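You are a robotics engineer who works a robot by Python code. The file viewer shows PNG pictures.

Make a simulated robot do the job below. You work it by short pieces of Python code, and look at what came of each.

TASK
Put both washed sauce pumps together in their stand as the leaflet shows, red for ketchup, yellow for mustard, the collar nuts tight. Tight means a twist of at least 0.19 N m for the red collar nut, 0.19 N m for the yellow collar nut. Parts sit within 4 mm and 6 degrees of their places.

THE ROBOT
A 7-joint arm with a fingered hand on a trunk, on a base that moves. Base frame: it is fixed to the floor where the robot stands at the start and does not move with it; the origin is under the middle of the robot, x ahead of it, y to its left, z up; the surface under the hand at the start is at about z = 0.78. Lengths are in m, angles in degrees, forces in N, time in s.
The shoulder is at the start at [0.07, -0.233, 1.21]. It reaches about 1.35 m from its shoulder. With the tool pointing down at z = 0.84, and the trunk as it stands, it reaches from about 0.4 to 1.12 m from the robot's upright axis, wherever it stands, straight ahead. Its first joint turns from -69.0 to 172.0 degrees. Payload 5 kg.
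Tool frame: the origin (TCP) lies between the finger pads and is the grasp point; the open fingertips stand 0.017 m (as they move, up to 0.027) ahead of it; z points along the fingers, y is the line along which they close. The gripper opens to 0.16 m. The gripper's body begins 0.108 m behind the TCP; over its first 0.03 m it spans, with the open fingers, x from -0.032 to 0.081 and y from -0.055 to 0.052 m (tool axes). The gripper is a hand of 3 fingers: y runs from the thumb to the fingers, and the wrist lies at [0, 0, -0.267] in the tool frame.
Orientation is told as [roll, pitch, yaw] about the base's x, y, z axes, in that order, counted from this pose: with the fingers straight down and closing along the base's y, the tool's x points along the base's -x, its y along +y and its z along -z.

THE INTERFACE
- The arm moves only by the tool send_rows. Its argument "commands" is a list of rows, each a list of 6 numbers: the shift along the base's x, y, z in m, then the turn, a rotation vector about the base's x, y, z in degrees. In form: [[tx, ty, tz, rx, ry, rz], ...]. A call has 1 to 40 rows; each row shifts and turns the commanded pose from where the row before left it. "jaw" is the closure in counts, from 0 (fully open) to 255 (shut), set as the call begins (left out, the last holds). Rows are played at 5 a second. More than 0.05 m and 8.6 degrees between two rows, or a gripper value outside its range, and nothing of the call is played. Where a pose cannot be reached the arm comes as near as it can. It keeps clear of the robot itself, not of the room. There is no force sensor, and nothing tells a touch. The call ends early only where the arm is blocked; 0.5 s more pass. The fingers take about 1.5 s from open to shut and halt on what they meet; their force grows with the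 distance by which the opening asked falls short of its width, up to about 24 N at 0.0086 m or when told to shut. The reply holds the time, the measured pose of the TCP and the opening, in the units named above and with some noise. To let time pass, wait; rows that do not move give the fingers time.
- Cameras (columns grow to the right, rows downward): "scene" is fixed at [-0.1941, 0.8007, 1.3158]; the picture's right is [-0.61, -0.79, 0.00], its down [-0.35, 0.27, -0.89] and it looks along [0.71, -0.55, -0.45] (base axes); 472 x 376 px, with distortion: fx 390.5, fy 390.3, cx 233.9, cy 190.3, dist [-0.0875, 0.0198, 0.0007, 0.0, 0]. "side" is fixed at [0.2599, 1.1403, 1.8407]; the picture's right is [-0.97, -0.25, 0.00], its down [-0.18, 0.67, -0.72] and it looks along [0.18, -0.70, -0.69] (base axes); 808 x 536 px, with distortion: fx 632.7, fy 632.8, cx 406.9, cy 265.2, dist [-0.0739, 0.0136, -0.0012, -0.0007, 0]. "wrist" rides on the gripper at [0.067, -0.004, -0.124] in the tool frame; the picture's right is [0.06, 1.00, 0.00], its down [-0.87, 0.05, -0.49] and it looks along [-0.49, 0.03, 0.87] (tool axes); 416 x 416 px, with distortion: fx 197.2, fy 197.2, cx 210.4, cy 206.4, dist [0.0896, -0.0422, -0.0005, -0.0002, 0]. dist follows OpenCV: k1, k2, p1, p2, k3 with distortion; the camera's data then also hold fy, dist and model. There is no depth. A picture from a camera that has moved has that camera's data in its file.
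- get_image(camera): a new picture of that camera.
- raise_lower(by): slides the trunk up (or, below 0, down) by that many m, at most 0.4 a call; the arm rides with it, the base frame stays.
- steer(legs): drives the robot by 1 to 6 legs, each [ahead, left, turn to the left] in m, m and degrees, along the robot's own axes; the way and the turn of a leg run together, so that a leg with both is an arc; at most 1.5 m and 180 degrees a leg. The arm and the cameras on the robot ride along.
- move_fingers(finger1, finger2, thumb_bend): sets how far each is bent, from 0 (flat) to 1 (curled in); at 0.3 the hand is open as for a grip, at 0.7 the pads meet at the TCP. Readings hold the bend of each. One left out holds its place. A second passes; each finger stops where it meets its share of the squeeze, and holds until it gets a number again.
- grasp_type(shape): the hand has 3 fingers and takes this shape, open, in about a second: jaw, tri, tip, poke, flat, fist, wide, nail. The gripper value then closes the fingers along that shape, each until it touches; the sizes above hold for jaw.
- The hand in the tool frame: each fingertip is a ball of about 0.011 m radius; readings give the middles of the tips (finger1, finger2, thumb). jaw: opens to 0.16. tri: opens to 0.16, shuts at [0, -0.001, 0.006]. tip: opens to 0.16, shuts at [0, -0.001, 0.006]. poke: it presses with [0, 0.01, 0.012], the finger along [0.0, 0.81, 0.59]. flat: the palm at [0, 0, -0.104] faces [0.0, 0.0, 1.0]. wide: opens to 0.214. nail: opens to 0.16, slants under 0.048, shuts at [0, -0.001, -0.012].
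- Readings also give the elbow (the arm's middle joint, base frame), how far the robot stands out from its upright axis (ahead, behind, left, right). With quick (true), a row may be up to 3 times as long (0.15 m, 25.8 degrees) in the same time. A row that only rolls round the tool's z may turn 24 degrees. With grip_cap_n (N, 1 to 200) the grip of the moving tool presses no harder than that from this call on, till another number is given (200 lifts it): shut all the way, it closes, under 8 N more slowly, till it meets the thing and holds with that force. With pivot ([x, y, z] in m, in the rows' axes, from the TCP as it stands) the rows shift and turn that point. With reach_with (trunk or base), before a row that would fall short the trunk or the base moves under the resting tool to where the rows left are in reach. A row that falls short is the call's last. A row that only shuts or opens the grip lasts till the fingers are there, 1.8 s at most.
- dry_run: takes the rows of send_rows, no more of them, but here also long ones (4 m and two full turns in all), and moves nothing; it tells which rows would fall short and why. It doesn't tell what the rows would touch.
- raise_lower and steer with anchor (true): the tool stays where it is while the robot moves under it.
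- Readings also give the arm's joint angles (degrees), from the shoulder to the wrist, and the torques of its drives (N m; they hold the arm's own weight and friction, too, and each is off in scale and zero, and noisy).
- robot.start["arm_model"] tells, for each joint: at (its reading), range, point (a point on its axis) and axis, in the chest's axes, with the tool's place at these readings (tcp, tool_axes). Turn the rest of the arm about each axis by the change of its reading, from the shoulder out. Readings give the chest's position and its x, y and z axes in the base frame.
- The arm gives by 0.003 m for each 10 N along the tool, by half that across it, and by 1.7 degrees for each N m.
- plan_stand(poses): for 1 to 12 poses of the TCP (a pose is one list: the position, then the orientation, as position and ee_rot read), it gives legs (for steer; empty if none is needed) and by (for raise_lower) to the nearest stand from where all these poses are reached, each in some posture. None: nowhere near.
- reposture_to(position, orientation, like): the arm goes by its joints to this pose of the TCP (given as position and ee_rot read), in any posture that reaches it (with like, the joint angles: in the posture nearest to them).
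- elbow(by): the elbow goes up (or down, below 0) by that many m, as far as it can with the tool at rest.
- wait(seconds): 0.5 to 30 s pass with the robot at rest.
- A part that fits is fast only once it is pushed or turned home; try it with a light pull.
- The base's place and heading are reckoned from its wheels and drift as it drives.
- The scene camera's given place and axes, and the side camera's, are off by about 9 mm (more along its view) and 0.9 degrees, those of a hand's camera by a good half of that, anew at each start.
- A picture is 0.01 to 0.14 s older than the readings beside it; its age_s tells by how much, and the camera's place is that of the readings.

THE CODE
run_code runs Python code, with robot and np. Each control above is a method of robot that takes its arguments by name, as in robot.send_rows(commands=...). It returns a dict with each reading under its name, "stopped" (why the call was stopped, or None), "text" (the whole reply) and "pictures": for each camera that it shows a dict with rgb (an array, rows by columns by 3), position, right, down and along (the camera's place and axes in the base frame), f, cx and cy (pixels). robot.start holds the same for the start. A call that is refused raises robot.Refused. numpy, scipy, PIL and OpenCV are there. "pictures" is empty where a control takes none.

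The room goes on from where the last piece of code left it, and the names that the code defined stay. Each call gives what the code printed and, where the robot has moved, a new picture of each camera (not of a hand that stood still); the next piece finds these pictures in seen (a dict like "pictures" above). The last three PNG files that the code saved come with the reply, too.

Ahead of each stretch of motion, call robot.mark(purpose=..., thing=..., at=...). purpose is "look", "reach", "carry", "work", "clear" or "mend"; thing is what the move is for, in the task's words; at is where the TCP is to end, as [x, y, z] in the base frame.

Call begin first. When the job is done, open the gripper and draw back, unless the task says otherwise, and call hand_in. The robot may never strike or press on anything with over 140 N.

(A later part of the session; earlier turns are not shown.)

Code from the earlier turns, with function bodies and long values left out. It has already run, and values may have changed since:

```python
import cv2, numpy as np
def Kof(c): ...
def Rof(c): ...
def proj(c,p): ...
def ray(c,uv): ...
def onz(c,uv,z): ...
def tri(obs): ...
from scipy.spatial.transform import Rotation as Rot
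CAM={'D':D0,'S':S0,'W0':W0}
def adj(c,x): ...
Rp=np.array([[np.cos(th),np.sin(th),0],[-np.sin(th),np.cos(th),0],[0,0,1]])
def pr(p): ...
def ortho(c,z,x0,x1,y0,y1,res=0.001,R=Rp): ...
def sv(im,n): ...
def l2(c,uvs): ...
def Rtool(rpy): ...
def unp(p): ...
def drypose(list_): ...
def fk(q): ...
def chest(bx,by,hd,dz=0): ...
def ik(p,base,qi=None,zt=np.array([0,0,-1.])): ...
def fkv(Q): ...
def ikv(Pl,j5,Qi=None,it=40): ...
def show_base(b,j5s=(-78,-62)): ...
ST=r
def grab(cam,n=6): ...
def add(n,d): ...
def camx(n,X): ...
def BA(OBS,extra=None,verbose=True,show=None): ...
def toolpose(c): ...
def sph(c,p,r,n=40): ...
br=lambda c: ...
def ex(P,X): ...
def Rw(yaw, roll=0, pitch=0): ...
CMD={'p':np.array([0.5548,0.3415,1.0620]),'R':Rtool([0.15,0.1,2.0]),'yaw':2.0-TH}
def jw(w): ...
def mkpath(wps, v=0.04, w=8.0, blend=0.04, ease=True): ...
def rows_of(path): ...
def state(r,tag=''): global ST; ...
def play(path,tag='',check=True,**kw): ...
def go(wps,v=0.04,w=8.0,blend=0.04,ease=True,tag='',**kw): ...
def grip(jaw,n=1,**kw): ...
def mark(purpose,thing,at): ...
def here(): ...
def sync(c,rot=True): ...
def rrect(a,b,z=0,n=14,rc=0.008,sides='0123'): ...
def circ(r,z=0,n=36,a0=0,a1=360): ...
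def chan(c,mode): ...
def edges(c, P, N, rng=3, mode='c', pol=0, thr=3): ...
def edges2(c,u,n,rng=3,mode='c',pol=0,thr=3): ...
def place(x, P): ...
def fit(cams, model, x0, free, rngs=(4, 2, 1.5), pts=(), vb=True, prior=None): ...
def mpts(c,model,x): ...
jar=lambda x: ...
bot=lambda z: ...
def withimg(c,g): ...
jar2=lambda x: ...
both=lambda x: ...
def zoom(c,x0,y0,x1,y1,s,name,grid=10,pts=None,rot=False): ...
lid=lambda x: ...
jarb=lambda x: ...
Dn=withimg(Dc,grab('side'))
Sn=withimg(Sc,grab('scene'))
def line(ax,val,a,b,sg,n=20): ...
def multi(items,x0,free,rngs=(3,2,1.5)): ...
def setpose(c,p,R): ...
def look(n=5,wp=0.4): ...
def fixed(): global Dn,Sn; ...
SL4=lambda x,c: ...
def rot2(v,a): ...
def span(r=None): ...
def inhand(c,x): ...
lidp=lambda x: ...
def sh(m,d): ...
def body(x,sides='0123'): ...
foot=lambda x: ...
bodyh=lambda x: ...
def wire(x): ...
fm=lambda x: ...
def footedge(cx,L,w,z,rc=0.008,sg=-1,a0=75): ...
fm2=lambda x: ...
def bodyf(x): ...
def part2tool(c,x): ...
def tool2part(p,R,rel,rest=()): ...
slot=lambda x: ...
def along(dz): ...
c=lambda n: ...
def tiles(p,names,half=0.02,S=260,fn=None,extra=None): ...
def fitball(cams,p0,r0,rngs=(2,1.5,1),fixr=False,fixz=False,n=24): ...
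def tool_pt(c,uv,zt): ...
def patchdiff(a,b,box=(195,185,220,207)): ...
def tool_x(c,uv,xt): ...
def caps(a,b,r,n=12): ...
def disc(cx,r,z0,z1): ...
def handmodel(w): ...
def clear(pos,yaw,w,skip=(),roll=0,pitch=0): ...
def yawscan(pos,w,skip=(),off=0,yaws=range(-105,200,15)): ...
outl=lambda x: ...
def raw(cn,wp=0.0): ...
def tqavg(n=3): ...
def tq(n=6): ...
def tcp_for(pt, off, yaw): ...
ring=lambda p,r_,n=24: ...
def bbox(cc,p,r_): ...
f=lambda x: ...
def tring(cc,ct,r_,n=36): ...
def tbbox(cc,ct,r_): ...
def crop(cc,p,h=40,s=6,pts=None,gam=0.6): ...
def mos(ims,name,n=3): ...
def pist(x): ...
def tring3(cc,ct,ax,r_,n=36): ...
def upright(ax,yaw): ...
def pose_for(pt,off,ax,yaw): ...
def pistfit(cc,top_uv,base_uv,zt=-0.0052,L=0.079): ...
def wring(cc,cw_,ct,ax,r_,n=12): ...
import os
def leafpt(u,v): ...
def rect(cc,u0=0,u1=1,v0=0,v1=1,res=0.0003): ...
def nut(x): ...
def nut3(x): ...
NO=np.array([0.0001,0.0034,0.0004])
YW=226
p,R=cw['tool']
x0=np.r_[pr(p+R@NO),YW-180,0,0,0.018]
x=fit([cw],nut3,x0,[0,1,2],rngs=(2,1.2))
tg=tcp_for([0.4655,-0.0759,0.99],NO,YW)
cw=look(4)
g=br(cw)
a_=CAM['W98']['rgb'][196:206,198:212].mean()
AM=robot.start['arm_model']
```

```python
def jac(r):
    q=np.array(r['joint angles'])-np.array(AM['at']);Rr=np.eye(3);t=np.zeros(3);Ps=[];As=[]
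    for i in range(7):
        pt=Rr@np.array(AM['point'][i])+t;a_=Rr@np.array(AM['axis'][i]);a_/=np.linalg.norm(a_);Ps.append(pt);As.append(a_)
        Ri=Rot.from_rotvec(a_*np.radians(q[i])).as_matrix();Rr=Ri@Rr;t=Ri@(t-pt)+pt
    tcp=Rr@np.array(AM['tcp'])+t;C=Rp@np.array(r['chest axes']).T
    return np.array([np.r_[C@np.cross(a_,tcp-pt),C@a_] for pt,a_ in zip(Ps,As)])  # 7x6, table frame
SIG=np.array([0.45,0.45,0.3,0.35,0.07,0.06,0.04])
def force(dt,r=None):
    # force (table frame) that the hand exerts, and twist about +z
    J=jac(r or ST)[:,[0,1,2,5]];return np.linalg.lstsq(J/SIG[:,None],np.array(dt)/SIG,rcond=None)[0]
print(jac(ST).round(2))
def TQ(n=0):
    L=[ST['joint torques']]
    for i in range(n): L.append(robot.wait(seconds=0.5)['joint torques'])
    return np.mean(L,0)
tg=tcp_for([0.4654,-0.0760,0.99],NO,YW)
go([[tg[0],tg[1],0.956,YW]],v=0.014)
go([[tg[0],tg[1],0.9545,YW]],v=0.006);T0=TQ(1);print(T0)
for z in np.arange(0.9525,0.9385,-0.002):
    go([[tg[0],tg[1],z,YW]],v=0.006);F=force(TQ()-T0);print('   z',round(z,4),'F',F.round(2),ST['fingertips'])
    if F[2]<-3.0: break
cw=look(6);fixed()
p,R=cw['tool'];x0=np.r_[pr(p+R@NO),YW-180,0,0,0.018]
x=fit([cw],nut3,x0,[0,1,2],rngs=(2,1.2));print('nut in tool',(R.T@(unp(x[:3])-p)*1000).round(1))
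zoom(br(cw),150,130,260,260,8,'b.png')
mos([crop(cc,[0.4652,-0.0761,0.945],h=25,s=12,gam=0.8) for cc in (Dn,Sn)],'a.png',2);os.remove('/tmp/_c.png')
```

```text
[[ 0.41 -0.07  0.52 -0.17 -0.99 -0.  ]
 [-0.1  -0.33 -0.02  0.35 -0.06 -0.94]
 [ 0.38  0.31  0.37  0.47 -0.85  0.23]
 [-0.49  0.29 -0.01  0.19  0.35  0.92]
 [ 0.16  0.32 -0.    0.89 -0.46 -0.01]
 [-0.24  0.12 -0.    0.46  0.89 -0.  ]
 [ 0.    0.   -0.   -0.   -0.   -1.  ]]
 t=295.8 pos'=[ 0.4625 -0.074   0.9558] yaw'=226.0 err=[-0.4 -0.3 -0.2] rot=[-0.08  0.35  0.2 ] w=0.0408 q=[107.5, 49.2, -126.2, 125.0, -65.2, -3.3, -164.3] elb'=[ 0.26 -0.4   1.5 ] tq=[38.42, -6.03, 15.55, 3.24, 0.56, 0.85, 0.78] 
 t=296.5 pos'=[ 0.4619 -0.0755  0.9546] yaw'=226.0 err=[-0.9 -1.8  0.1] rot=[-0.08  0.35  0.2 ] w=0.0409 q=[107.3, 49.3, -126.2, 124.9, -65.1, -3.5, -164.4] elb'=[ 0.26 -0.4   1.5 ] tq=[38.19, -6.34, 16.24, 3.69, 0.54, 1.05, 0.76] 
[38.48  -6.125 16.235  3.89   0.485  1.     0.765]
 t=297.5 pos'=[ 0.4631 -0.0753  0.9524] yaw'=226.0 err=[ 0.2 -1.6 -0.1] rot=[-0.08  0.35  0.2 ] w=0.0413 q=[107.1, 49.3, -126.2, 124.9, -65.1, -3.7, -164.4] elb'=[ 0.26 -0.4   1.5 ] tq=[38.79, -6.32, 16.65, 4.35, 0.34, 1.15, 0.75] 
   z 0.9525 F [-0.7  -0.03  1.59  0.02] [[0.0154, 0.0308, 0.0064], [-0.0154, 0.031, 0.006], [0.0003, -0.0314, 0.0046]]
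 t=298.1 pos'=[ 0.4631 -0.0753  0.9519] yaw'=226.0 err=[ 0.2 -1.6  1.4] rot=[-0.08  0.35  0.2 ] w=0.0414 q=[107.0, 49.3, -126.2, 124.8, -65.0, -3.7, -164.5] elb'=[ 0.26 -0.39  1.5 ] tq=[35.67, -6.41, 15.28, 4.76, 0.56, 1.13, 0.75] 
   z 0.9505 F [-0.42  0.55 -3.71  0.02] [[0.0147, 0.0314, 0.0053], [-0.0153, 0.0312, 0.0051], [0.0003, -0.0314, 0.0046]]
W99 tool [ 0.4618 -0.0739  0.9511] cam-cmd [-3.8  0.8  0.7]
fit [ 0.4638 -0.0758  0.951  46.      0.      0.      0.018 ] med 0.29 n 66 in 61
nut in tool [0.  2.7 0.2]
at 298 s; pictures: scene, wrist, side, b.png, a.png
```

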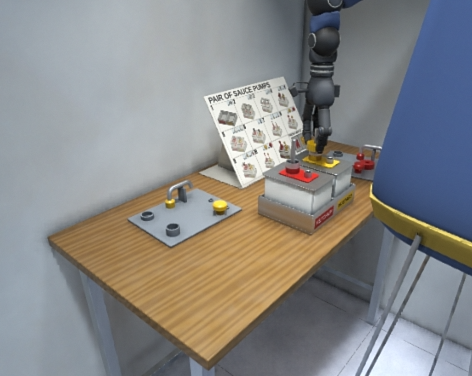

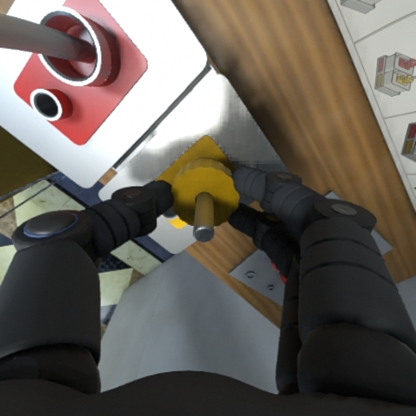

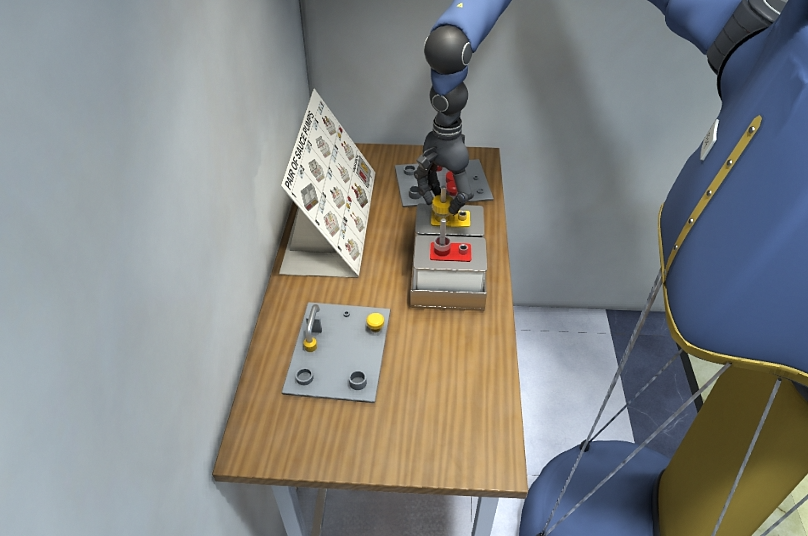

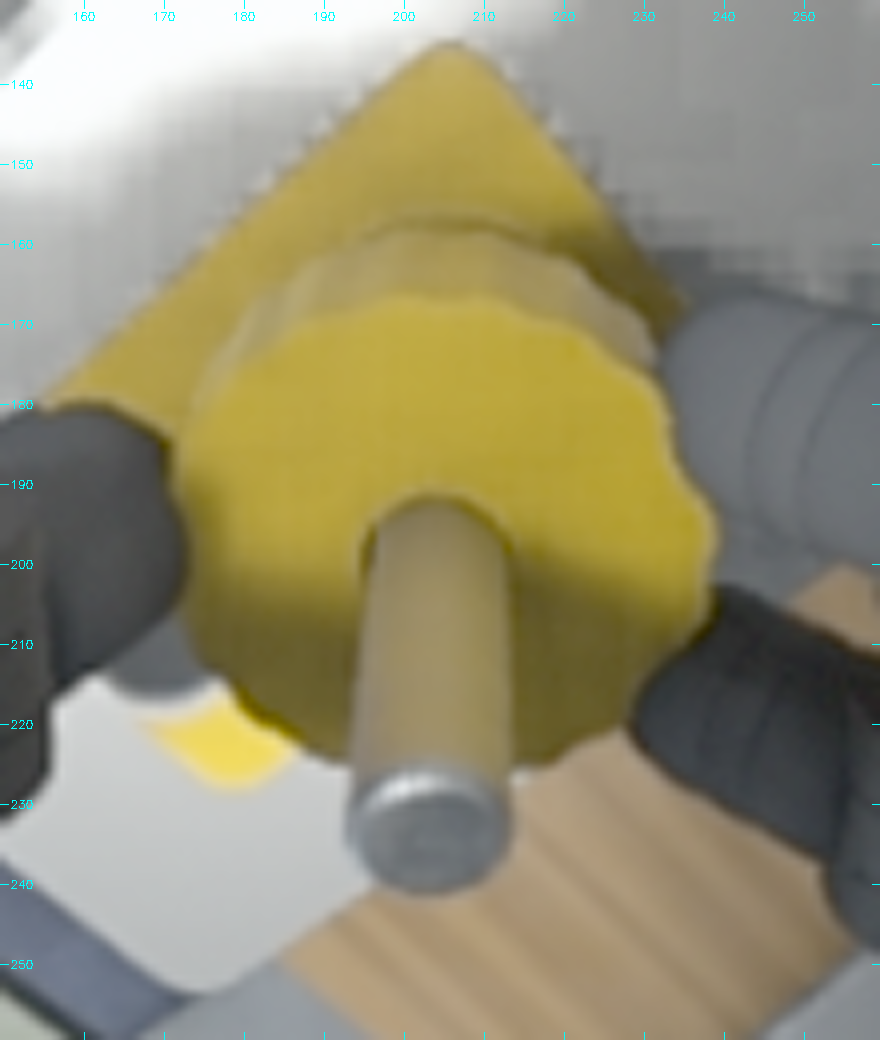

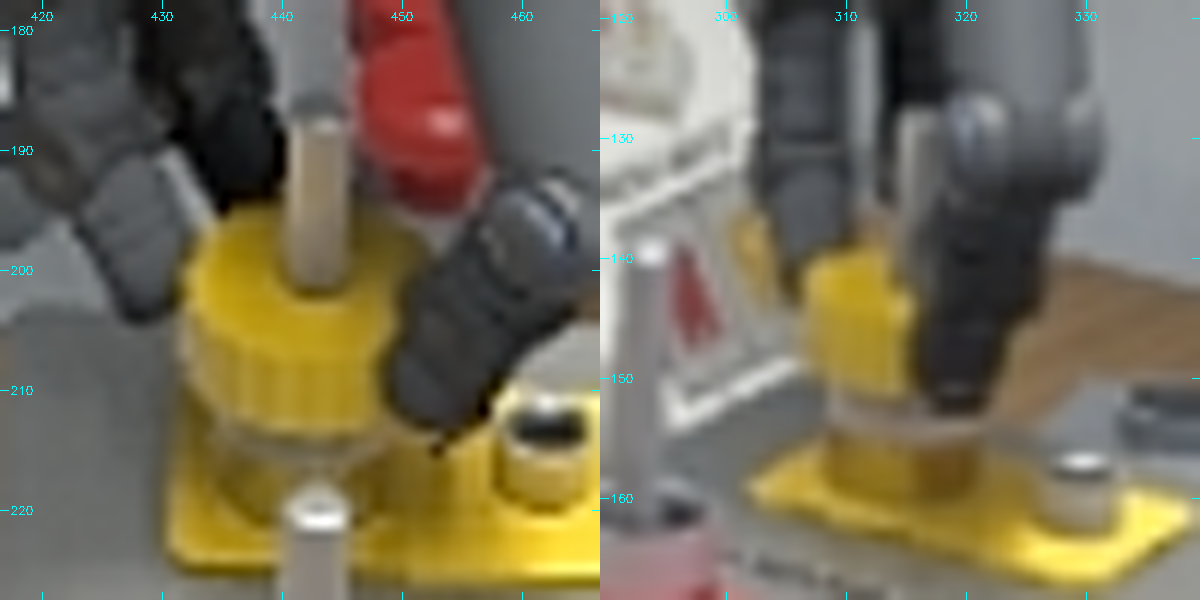

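```python
def screw(axis,off,yaw1,z1,step=8.0,**kw):
    y0=CMD['yaw'];z0=here()[2];n=max(1,int(np.ceil(abs(yaw1-y0)/step)))
    path=[]
    for i in range(1,n+1):
        y=y0+(yaw1-y0)*i/n;t=tcp_for([axis[0],axis[1],0],[off[0],off[1],0],y);path.append(np.r_[t[0],t[1],z0+(z1-z0)*i/n,y,0,0])
    return play(path,**kw)
def nutstate(tag=''):
    global cw,x
    cw=look(5);p,R=cw['tool'];x0=np.r_[pr(p+R@NO),CMD['yaw']-180,0,0,0.018]
    x=fit([cw],nut3,x0,[0,1,2],rngs=(2.5,1.2),vb=False);print(tag,'nut',x[:3].round(4),'in tool',(R.T@(unp(x[:3])-p)*1000).round(1),ST['fingertips'])
AXY=np.array([0.4650,-0.0759]);OFF=[0,0.0027]
mark('work','yellow collar nut',[0.465,-0.076,0.94])
screw(AXY,OFF,136,0.9495);print('F',force(TQ(1)-T0).round(2))
nutstate();fixed()
zoom(br(cw),150,130,260,260,8,'b.png')
mos([crop(cc,[0.4652,-0.0761,0.945],h=25,s=12,gam=0.8) for cc in (Dn,Sn)],'a.png',2);os.remove('/tmp/_c.png')
```

```text
t=300.9 pos'=[ 0.4669 -0.0736  0.9511] yaw'=136.0 err=[0.1 0.4 1.6] rot=[ 0.35 -0.06  0.1 ] w=0.0414 q=[103.1, 50.8, -121.4, 124.0, -67.6, -4.9, -75.6] elb'=[ 0.26 -0.4   1.48] tq=[36.24, -4.25, 15.33, 3.92, 0.33, 0.54, 0.78] 
F [ 0.81 -1.08 -3.48 -0.08]
W100 tool [ 0.4668 -0.0736  0.9504] cam-cmd [-0.2  0.7  1.5]
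 nut [ 0.4649 -0.0756  0.9508] in tool [-0.   2.7 -0.4] [[0.0157, 0.031, 0.0067], [-0.0149, 0.0315, 0.0062], [0.0003, -0.0314, 0.0046]]
at 301 s; pictures: scene, wrist, side, b.png, a.png
```

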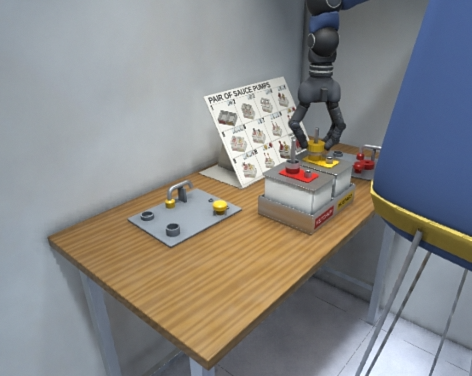

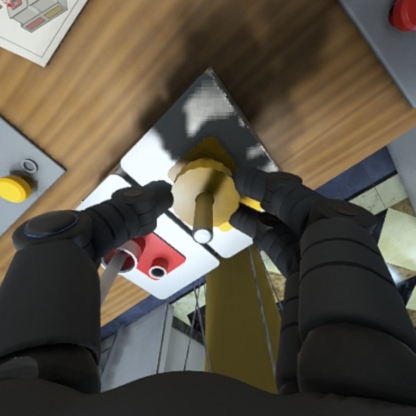

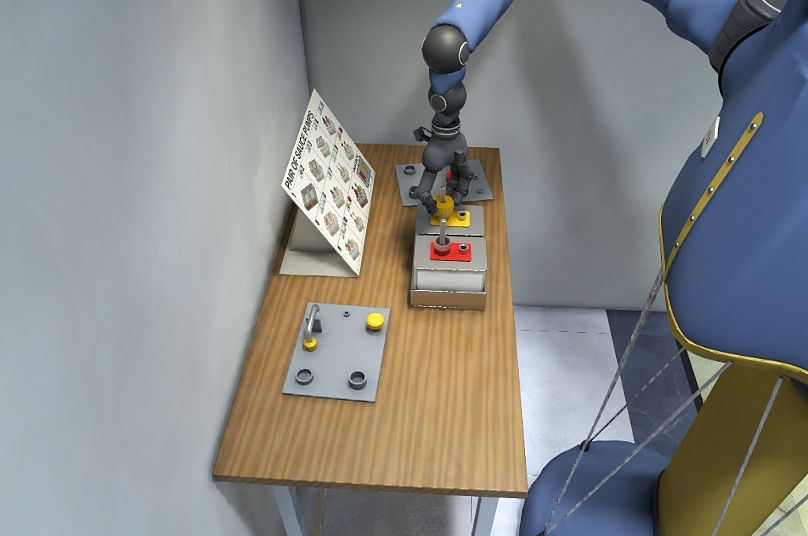

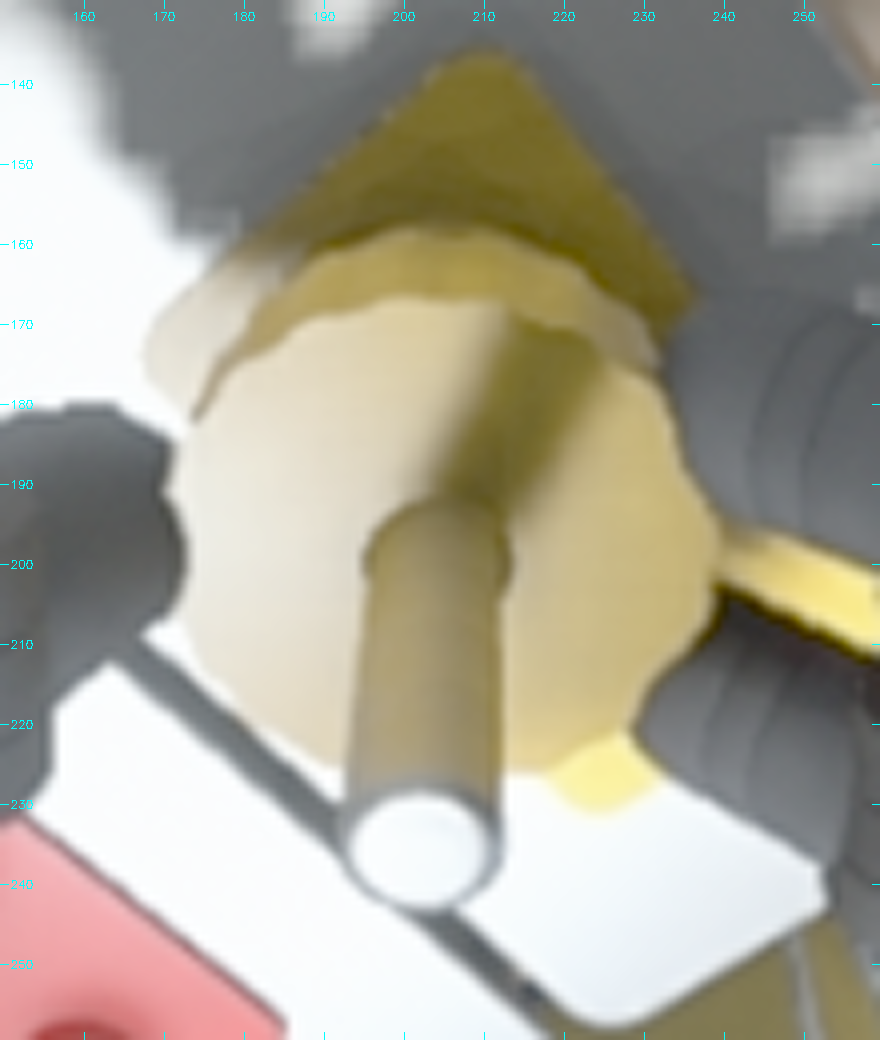

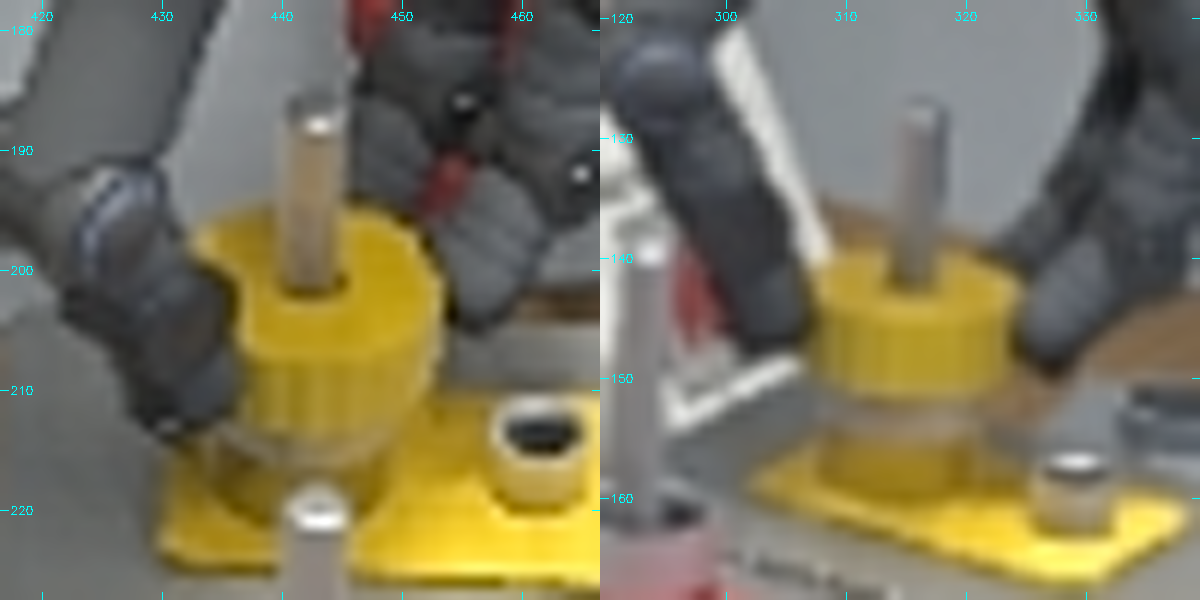

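```python
screw(AXY,OFF,16,0.9483,grip_cap_n=7);t=TQ(1);print('F',force(t-T0).round(2),'j7',t[6].round(3))
nutstate();fixed()
zoom(br(cw),150,130,260,260,8,'b.png')
mos([crop(cc,[0.4652,-0.0761,0.945],h=25,s=12,gam=0.8) for cc in (Dn,Sn)],'a.png',2);os.remove('/tmp/_c.png')
```

```text
t=304.8 pos'=[ 0.4666 -0.0794  0.9497] yaw'=16.0 err=[ 0.8 -0.9  1.4] rot=[ 0.06 -0.19  0.1 ] w=0.0419 q=[99.5, 52.4, -116.0, 124.0, -71.5, -5.7, 43.8] elb'=[ 0.25 -0.41  1.45] tq=[35.23, -2.95, 15.34, 4.22, 0.27, 1.13, 0.73] 
F [-0.53 -0.14 -2.9  -0.04] j7 0.79
W101 tool [ 0.466  -0.0787  0.949 ] cam-cmd [0.2 0.2 0.9]
 nut [ 0.4657 -0.076   0.949 ] in tool [-0.4  2.7  0. ] [[0.015, 0.0314, 0.0055], [-0.0149, 0.0315, 0.0062], [0.0006, -0.0323, 0.0049]]
at 305 s; pictures: scene, wrist, side, b.png, a.png
```

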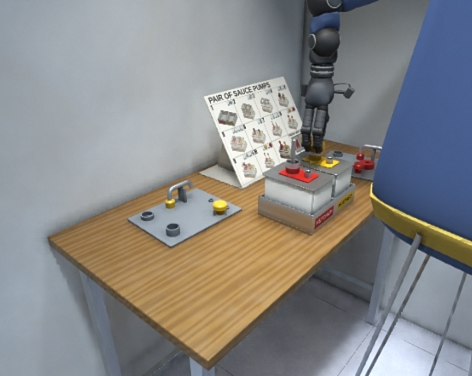

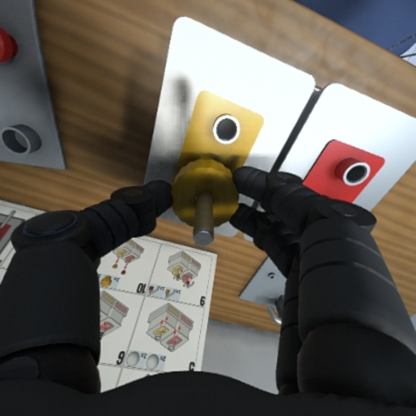

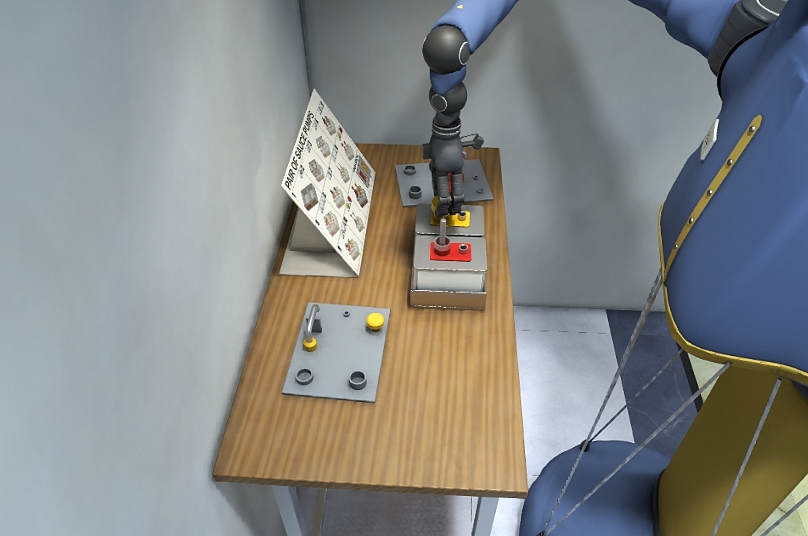

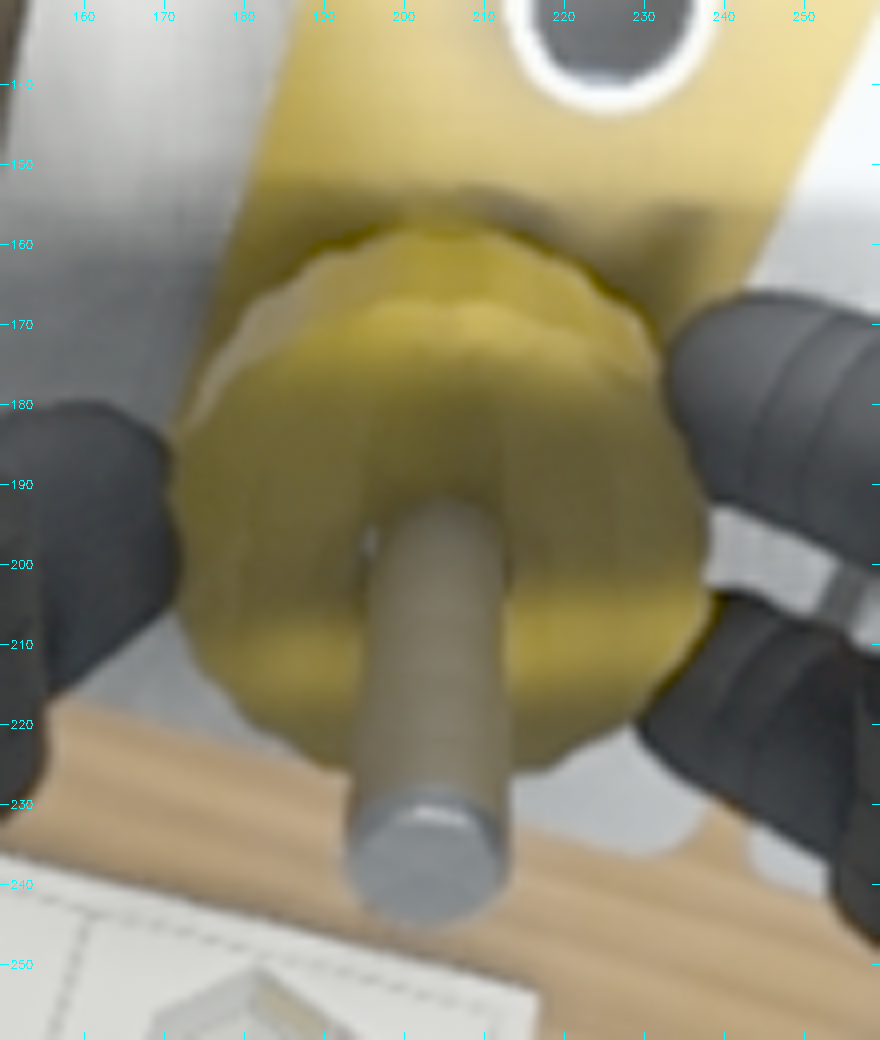

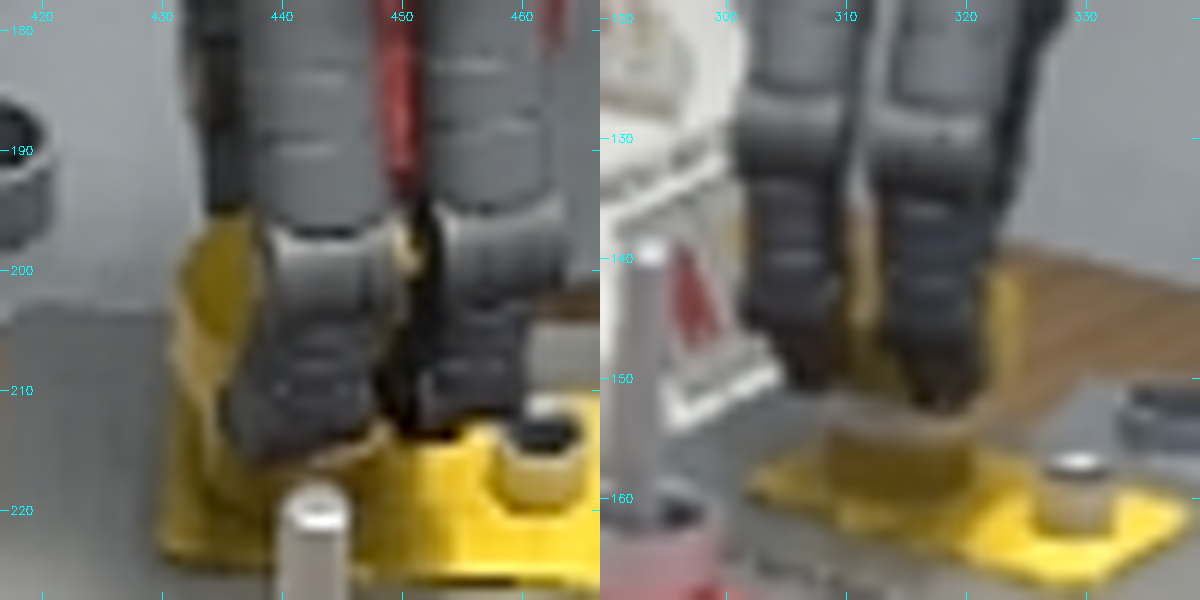

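```python
screw(AXY,OFF,-104,0.9469);t=TQ(1);print('F',force(t-T0).round(2),'j7',t[6].round(3))
nutstate();fixed()
zoom(br(cw),150,130,260,260,8,'b.png')
mos([crop(cc,[0.4652,-0.0761,0.945],h=25,s=12,gam=0.8) for cc in (Dn,Sn)],'a.png',2);os.remove('/tmp/_c.png')
```

```text
t=308.6 pos'=[ 0.4636 -0.0765  0.949 ] yaw'=-104.0 err=[ 1.2 -1.2  2.1] rot=[ 0.07 -0.12 -0.2 ] w=0.0419 q=[94.9, 53.4, -110.5, 124.1, -74.5, -7.0, 163.9] elb'=[ 0.24 -0.42  1.43] tq=[34.07, -1.02, 14.57, 5.17, 0.41, 1.23, 0.71] 
F [-1.12  0.37 -4.82 -0.02] j7 0.755
W102 tool [ 0.4628 -0.076   0.9478] cam-cmd [ 0.  -1.4  0.9]
 nut [ 0.4655 -0.0771  0.9488] in tool [-0.4  3.  -1. ] [[0.015, 0.0314, 0.0055], [-0.0149, 0.0315, 0.0062], [-0.0002, -0.0304, 0.0048]]
at 309 s; pictures: scene, wrist, side, b.png, a.png
```

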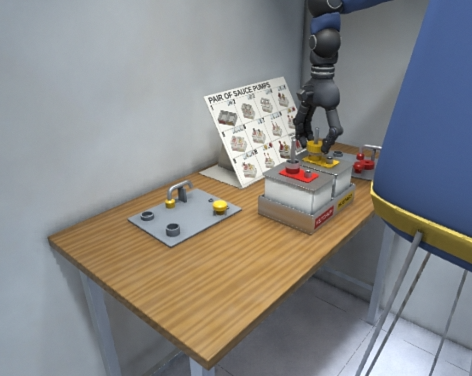

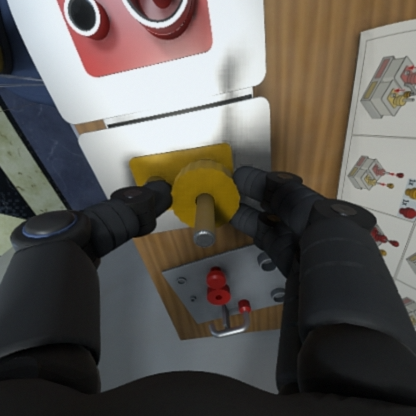

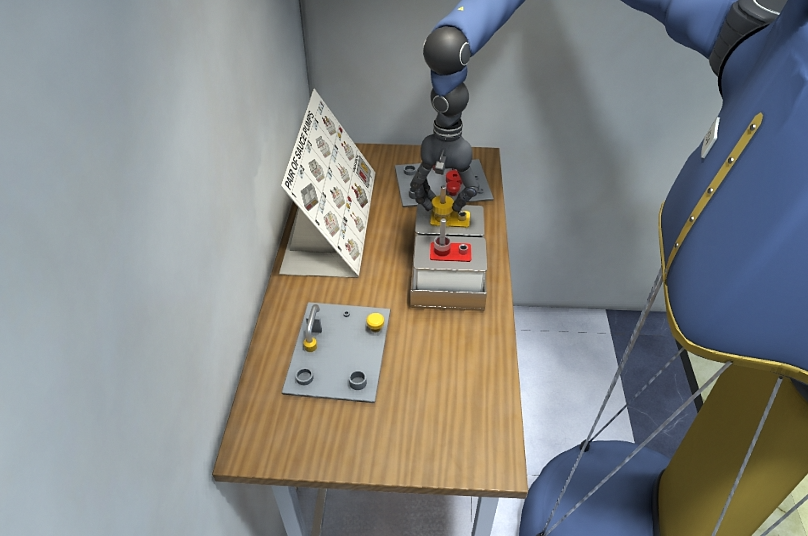

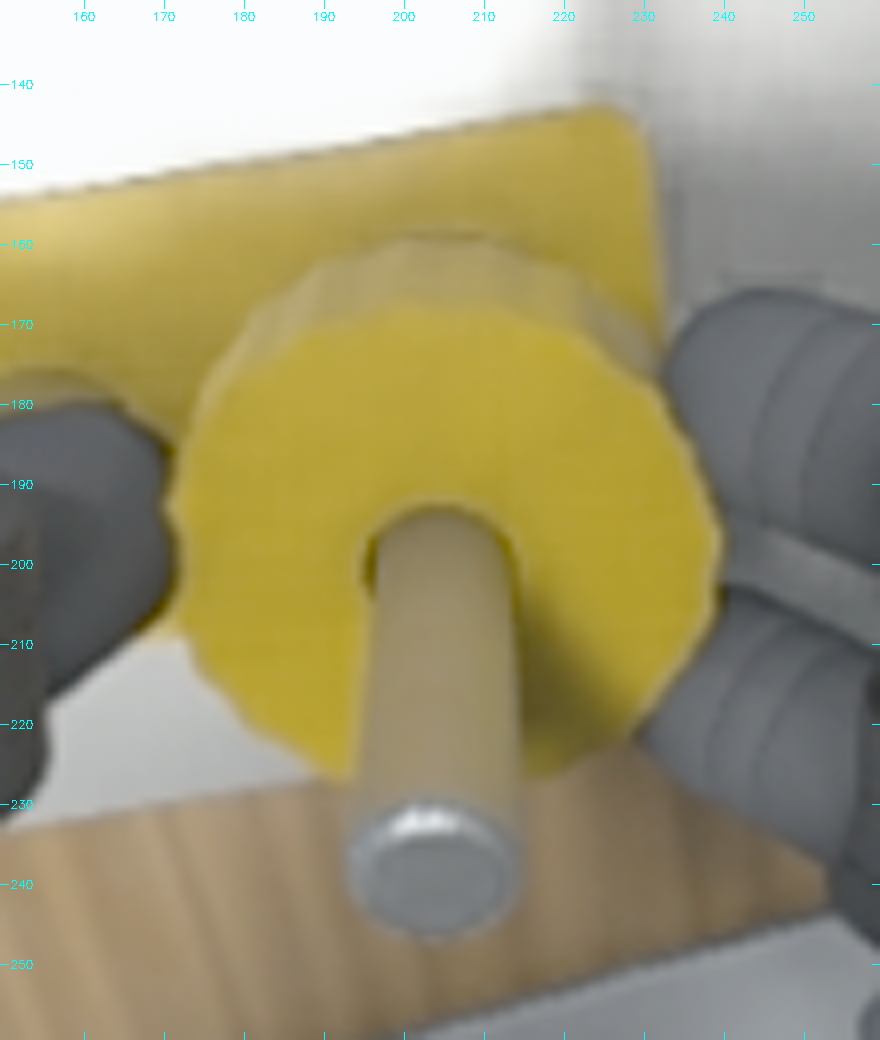

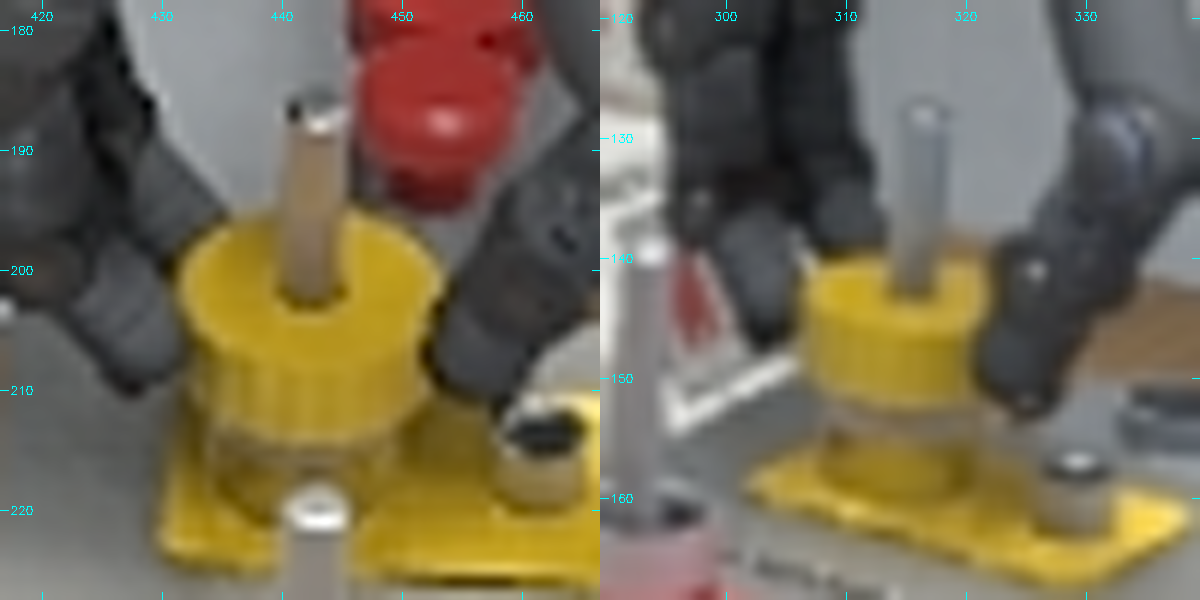

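```python
Ph,rh=handmodel(0.066);m=Ph[:,2]>-0.065;print('max radial',(np.hypot(Ph[m,0],Ph[m,1])+rh[m]).max())
def unwind(axis,off,yaw1,z1,w=0.066):
    y0=CMD['yaw'];h=here();t=tcp_for([axis[0],axis[1],0],[off[0],off[1],0],yaw1)
    n=int(np.ceil(abs(yaw1-y0)/23.8))
    path=[np.r_[h[:3],y0,0,0]]+[np.r_[h[:3],y0+(yaw1-y0)*i/n,0,0] for i in range(1,n+1)]+[np.r_[t[0],t[1],z1,yaw1,0,0]]
    rows=[[0.]*6]+[[0,0,0,0,0,float((yaw1-y0)/n)]]*n+[[*map(float,unp(np.r_[t[0],t[1],z1])-CMD['p']),0,0,0]]
    d=robot.dry_run(commands=rows)
    if 'would fall short: row' in d['text']: print(d['text']);raise RuntimeError('reach')
    r=robot.send_rows(commands=rows,jaw=jw(w),grip_cap_n=12)
    CMD.update(p=unp(np.r_[t[0],t[1],z1]),R=Rw(yaw1),yaw=yaw1,rp=(0,0));state(r,'unwind')
    if r['stopped']: print(r['text']);raise RuntimeError('stopped')
AXY=np.array([0.4651,-0.0761])
unwind(AXY,OFF,226,0.9465)
T0=TQ(1);print(T0)
nutstate('open');fixed()
zoom(br(cw),130,130,280,260,7,'b.png')
mos([crop(cc,[0.4652,-0.0761,0.945],h=25,s=12,gam=0.8) for cc in (Dn,Sn)],'a.png',2);os.remove('/tmp/_c.png')
```

```text
max radial 0.08277000000000001
unwind t=314.0 pos'=[ 0.4618 -0.0735  0.947 ] yaw'=226.0 err=[-1.4  0.8  0.5] rot=[0.  0.  0.1] w=0.0648 q=[106.5, 49.2, -126.4, 124.7, -64.5, -4.4, -164.6] elb'=[ 0.26 -0.4   1.5 ] tq=[38.15, -6.12, 16.15, 4.27, 0.47, 0.99, 0.77] 
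[38.195 -5.665 16.16   4.185  0.5    0.975  0.815]
W103 tool [ 0.4622 -0.0737  0.9464] cam-cmd [-1.9  1.1 -0.8]
open nut [ 0.465  -0.0768  0.9502] in tool [-0.3  4.2 -3.8] [[0.0151, 0.0433, 0.0058], [-0.0139, 0.0431, 0.0051], [0.0002, -0.045, 0.0052]]
at 314 s; pictures: scene, wrist, side, b.png, a.png
```

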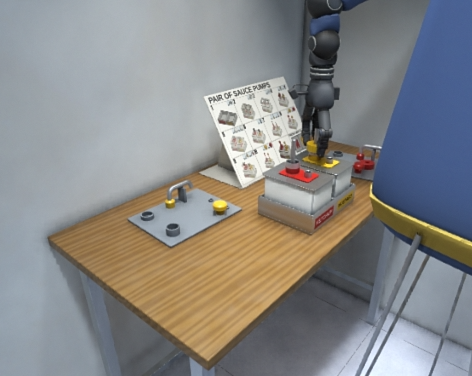

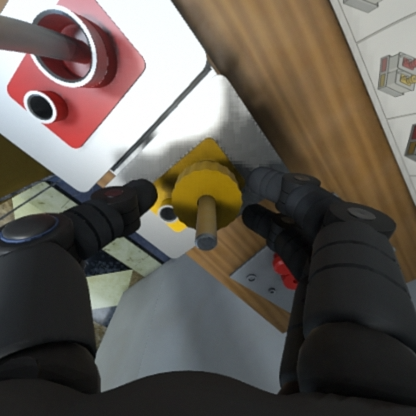

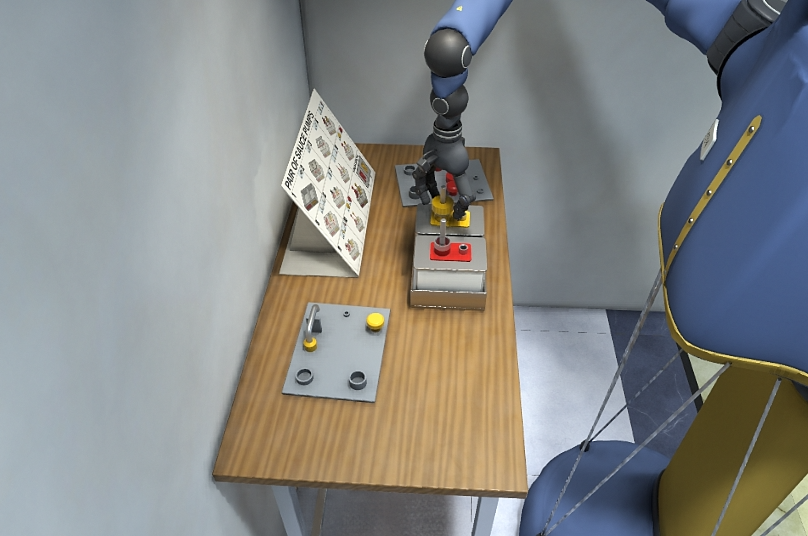

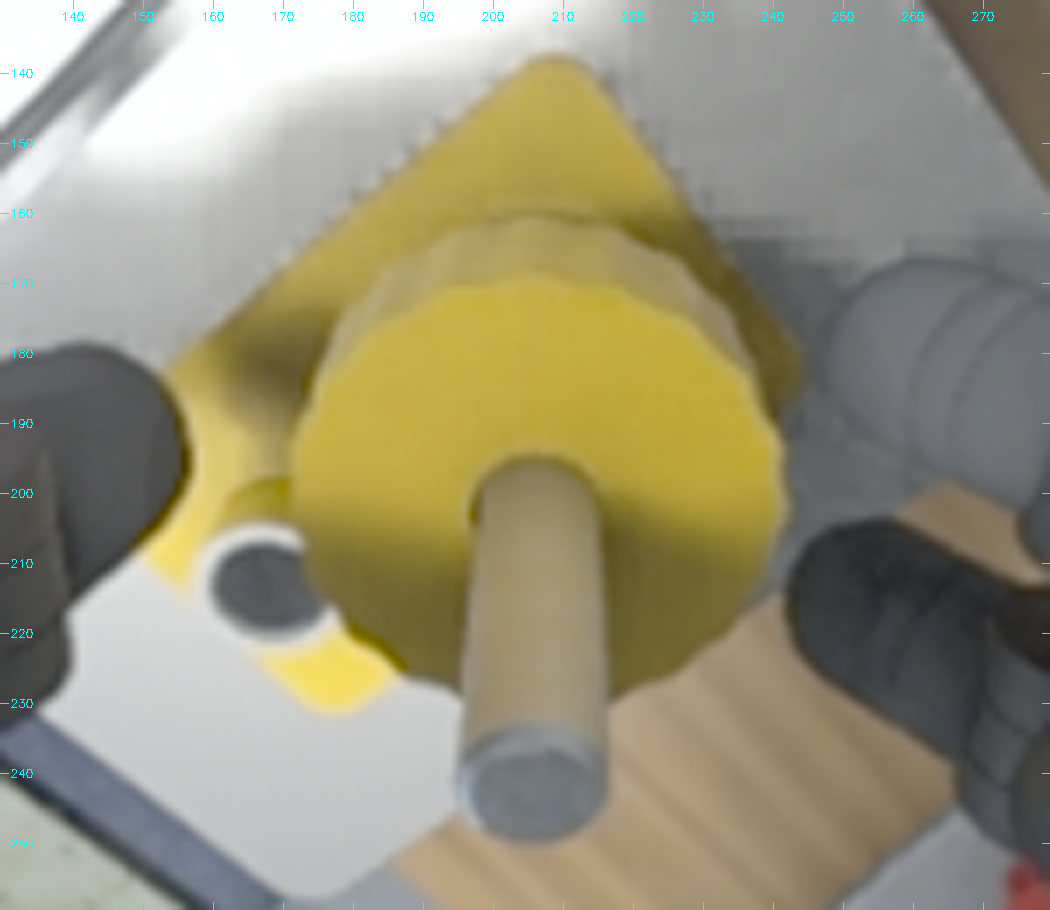

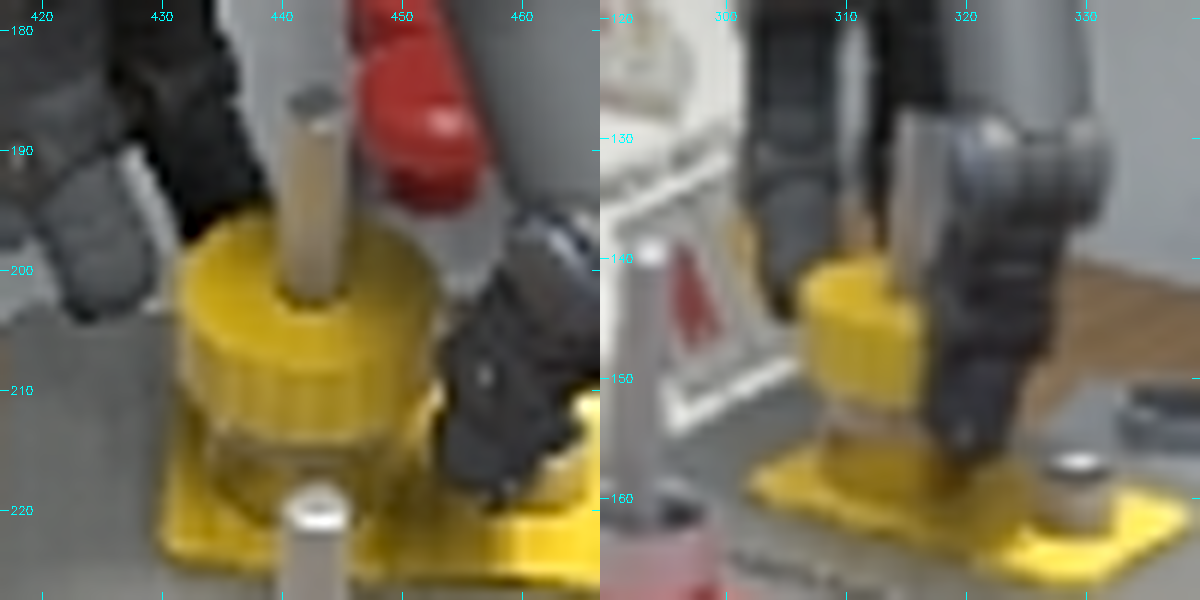

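```python
J0=0.79
def stroke(axis,off,yaws,pitch=0.003,pre=0.0006,lim=0.09):
    for i,y in enumerate(yaws):
        z=here()[2]-pitch*abs(y-CMD['yaw'])/360-(pre if i==0 else 0)
        screw(axis,off,y,z);t=TQ(0)
        if t[6]-J0>lim*0.7: t=TQ(2)
        print('   F',force(t-T0).round(2),'twist',round(t[6]-J0,3),ST['fingertips'])
        if t[6]-J0>lim: return True
    return False
OFF=[0,0.0030]
grip(255,n=2,grip_cap_n=8)
hit=stroke(AXY,OFF,[116,6,-104]);print(hit)
nutstate();fixed()
zoom(br(cw),130,130,280,260,7,'b.png')
mos([crop(cc,[0.4652,-0.0761,0.945],h=25,s=12,gam=0.8) for cc in (Dn,Sn)],'a.png',2);os.remove('/tmp/_c.png')
```

```text
grip t=316.2 pos'=[ 0.4618 -0.0736  0.9467] yaw'=226.0 err=[-1.3  0.7  0.2] rot=[ 0.07  0.07 -0.  ] w=0.0421 q=[106.5, 49.2, -126.4, 124.7, -64.5, -4.5, -164.5] elb'=[ 0.26 -0.4   1.5 ] tq=[38.88, -6.3, 16.4, 5.24, 0.41, 1.16, 0.79] 
   tips [[0.015, 0.0322, 0.0064], [-0.0154, 0.0331, 0.0058], [0.0001, -0.031, 0.0051]] [0.59, 0.59, 0.6]
 t=319.4 pos'=[ 0.4663 -0.0744  0.9439] yaw'=116.0 err=[-1.5  0.4 -1.1] rot=[0.23 0.22 0.1 ] w=0.0425 q=[101.5, 50.8, -120.2, 123.4, -68.4, -5.3, -55.9] elb'=[ 0.26 -0.41  1.47] tq=[37.53, -5.42, 17.09, 5.66, 1.0, 1.38, 0.8] 
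   F [-0.72  2.    0.79  0.01] twist 0.01 [[0.015, 0.0322, 0.0064], [-0.0154, 0.0331, 0.0058], [-0.0002, -0.0303, 0.0042]]
 t=322.6 pos'=[ 0.4648 -0.0792  0.9438] yaw'=6.0 err=[-0.6 -0.1 -0.3] rot=[ 0.1   0.01 -0.1 ] w=0.0427 q=[97.8, 52.5, -115.2, 123.5, -71.6, -6.5, 53.4] elb'=[ 0.25 -0.41  1.45] tq=[37.62, -2.89, 17.25, 5.89, 0.66, 1.44, 0.73] 
   F [-1.42  1.17  2.12  0.07] twist -0.06 [[0.015, 0.0322, 0.0064], [-0.0147, 0.0317, 0.0048], [0.0, -0.0314, 0.0038]]
 t=325.8 pos'=[ 0.4621 -0.0761  0.943 ] yaw'=-104.0 err=[-0.  -0.7 -0.1] rot=[ 0.22  0.05 -0.1 ] w=0.043 q=[95.7, 53.2, -111.3, 124.1, -74.2, -6.6, 164.0] elb'=[ 0.24 -0.42  1.43] tq=[36.97, -2.8, 16.57, 5.02, 0.92, 0.98, 0.8] 
   F [ 0.39  0.88 -1.02 -0.  ] twist 0.01 [[0.015, 0.0322, 0.0064], [-0.0147, 0.0317, 0.0048], [0.0, -0.0314, 0.0038]]
False
W104 tool [ 0.4614 -0.0758  0.9427] cam-cmd [-2.5 -0.7 -1.2]
 nut [ 0.4649 -0.0772  0.947 ] in tool [-0.6  3.7 -4.3] [[0.015, 0.0322, 0.0064], [-0.0147, 0.0317, 0.0048], [0.0, -0.0314, 0.0038]]
at 326 s; pictures: scene, wrist, side, b.png, a.png
```

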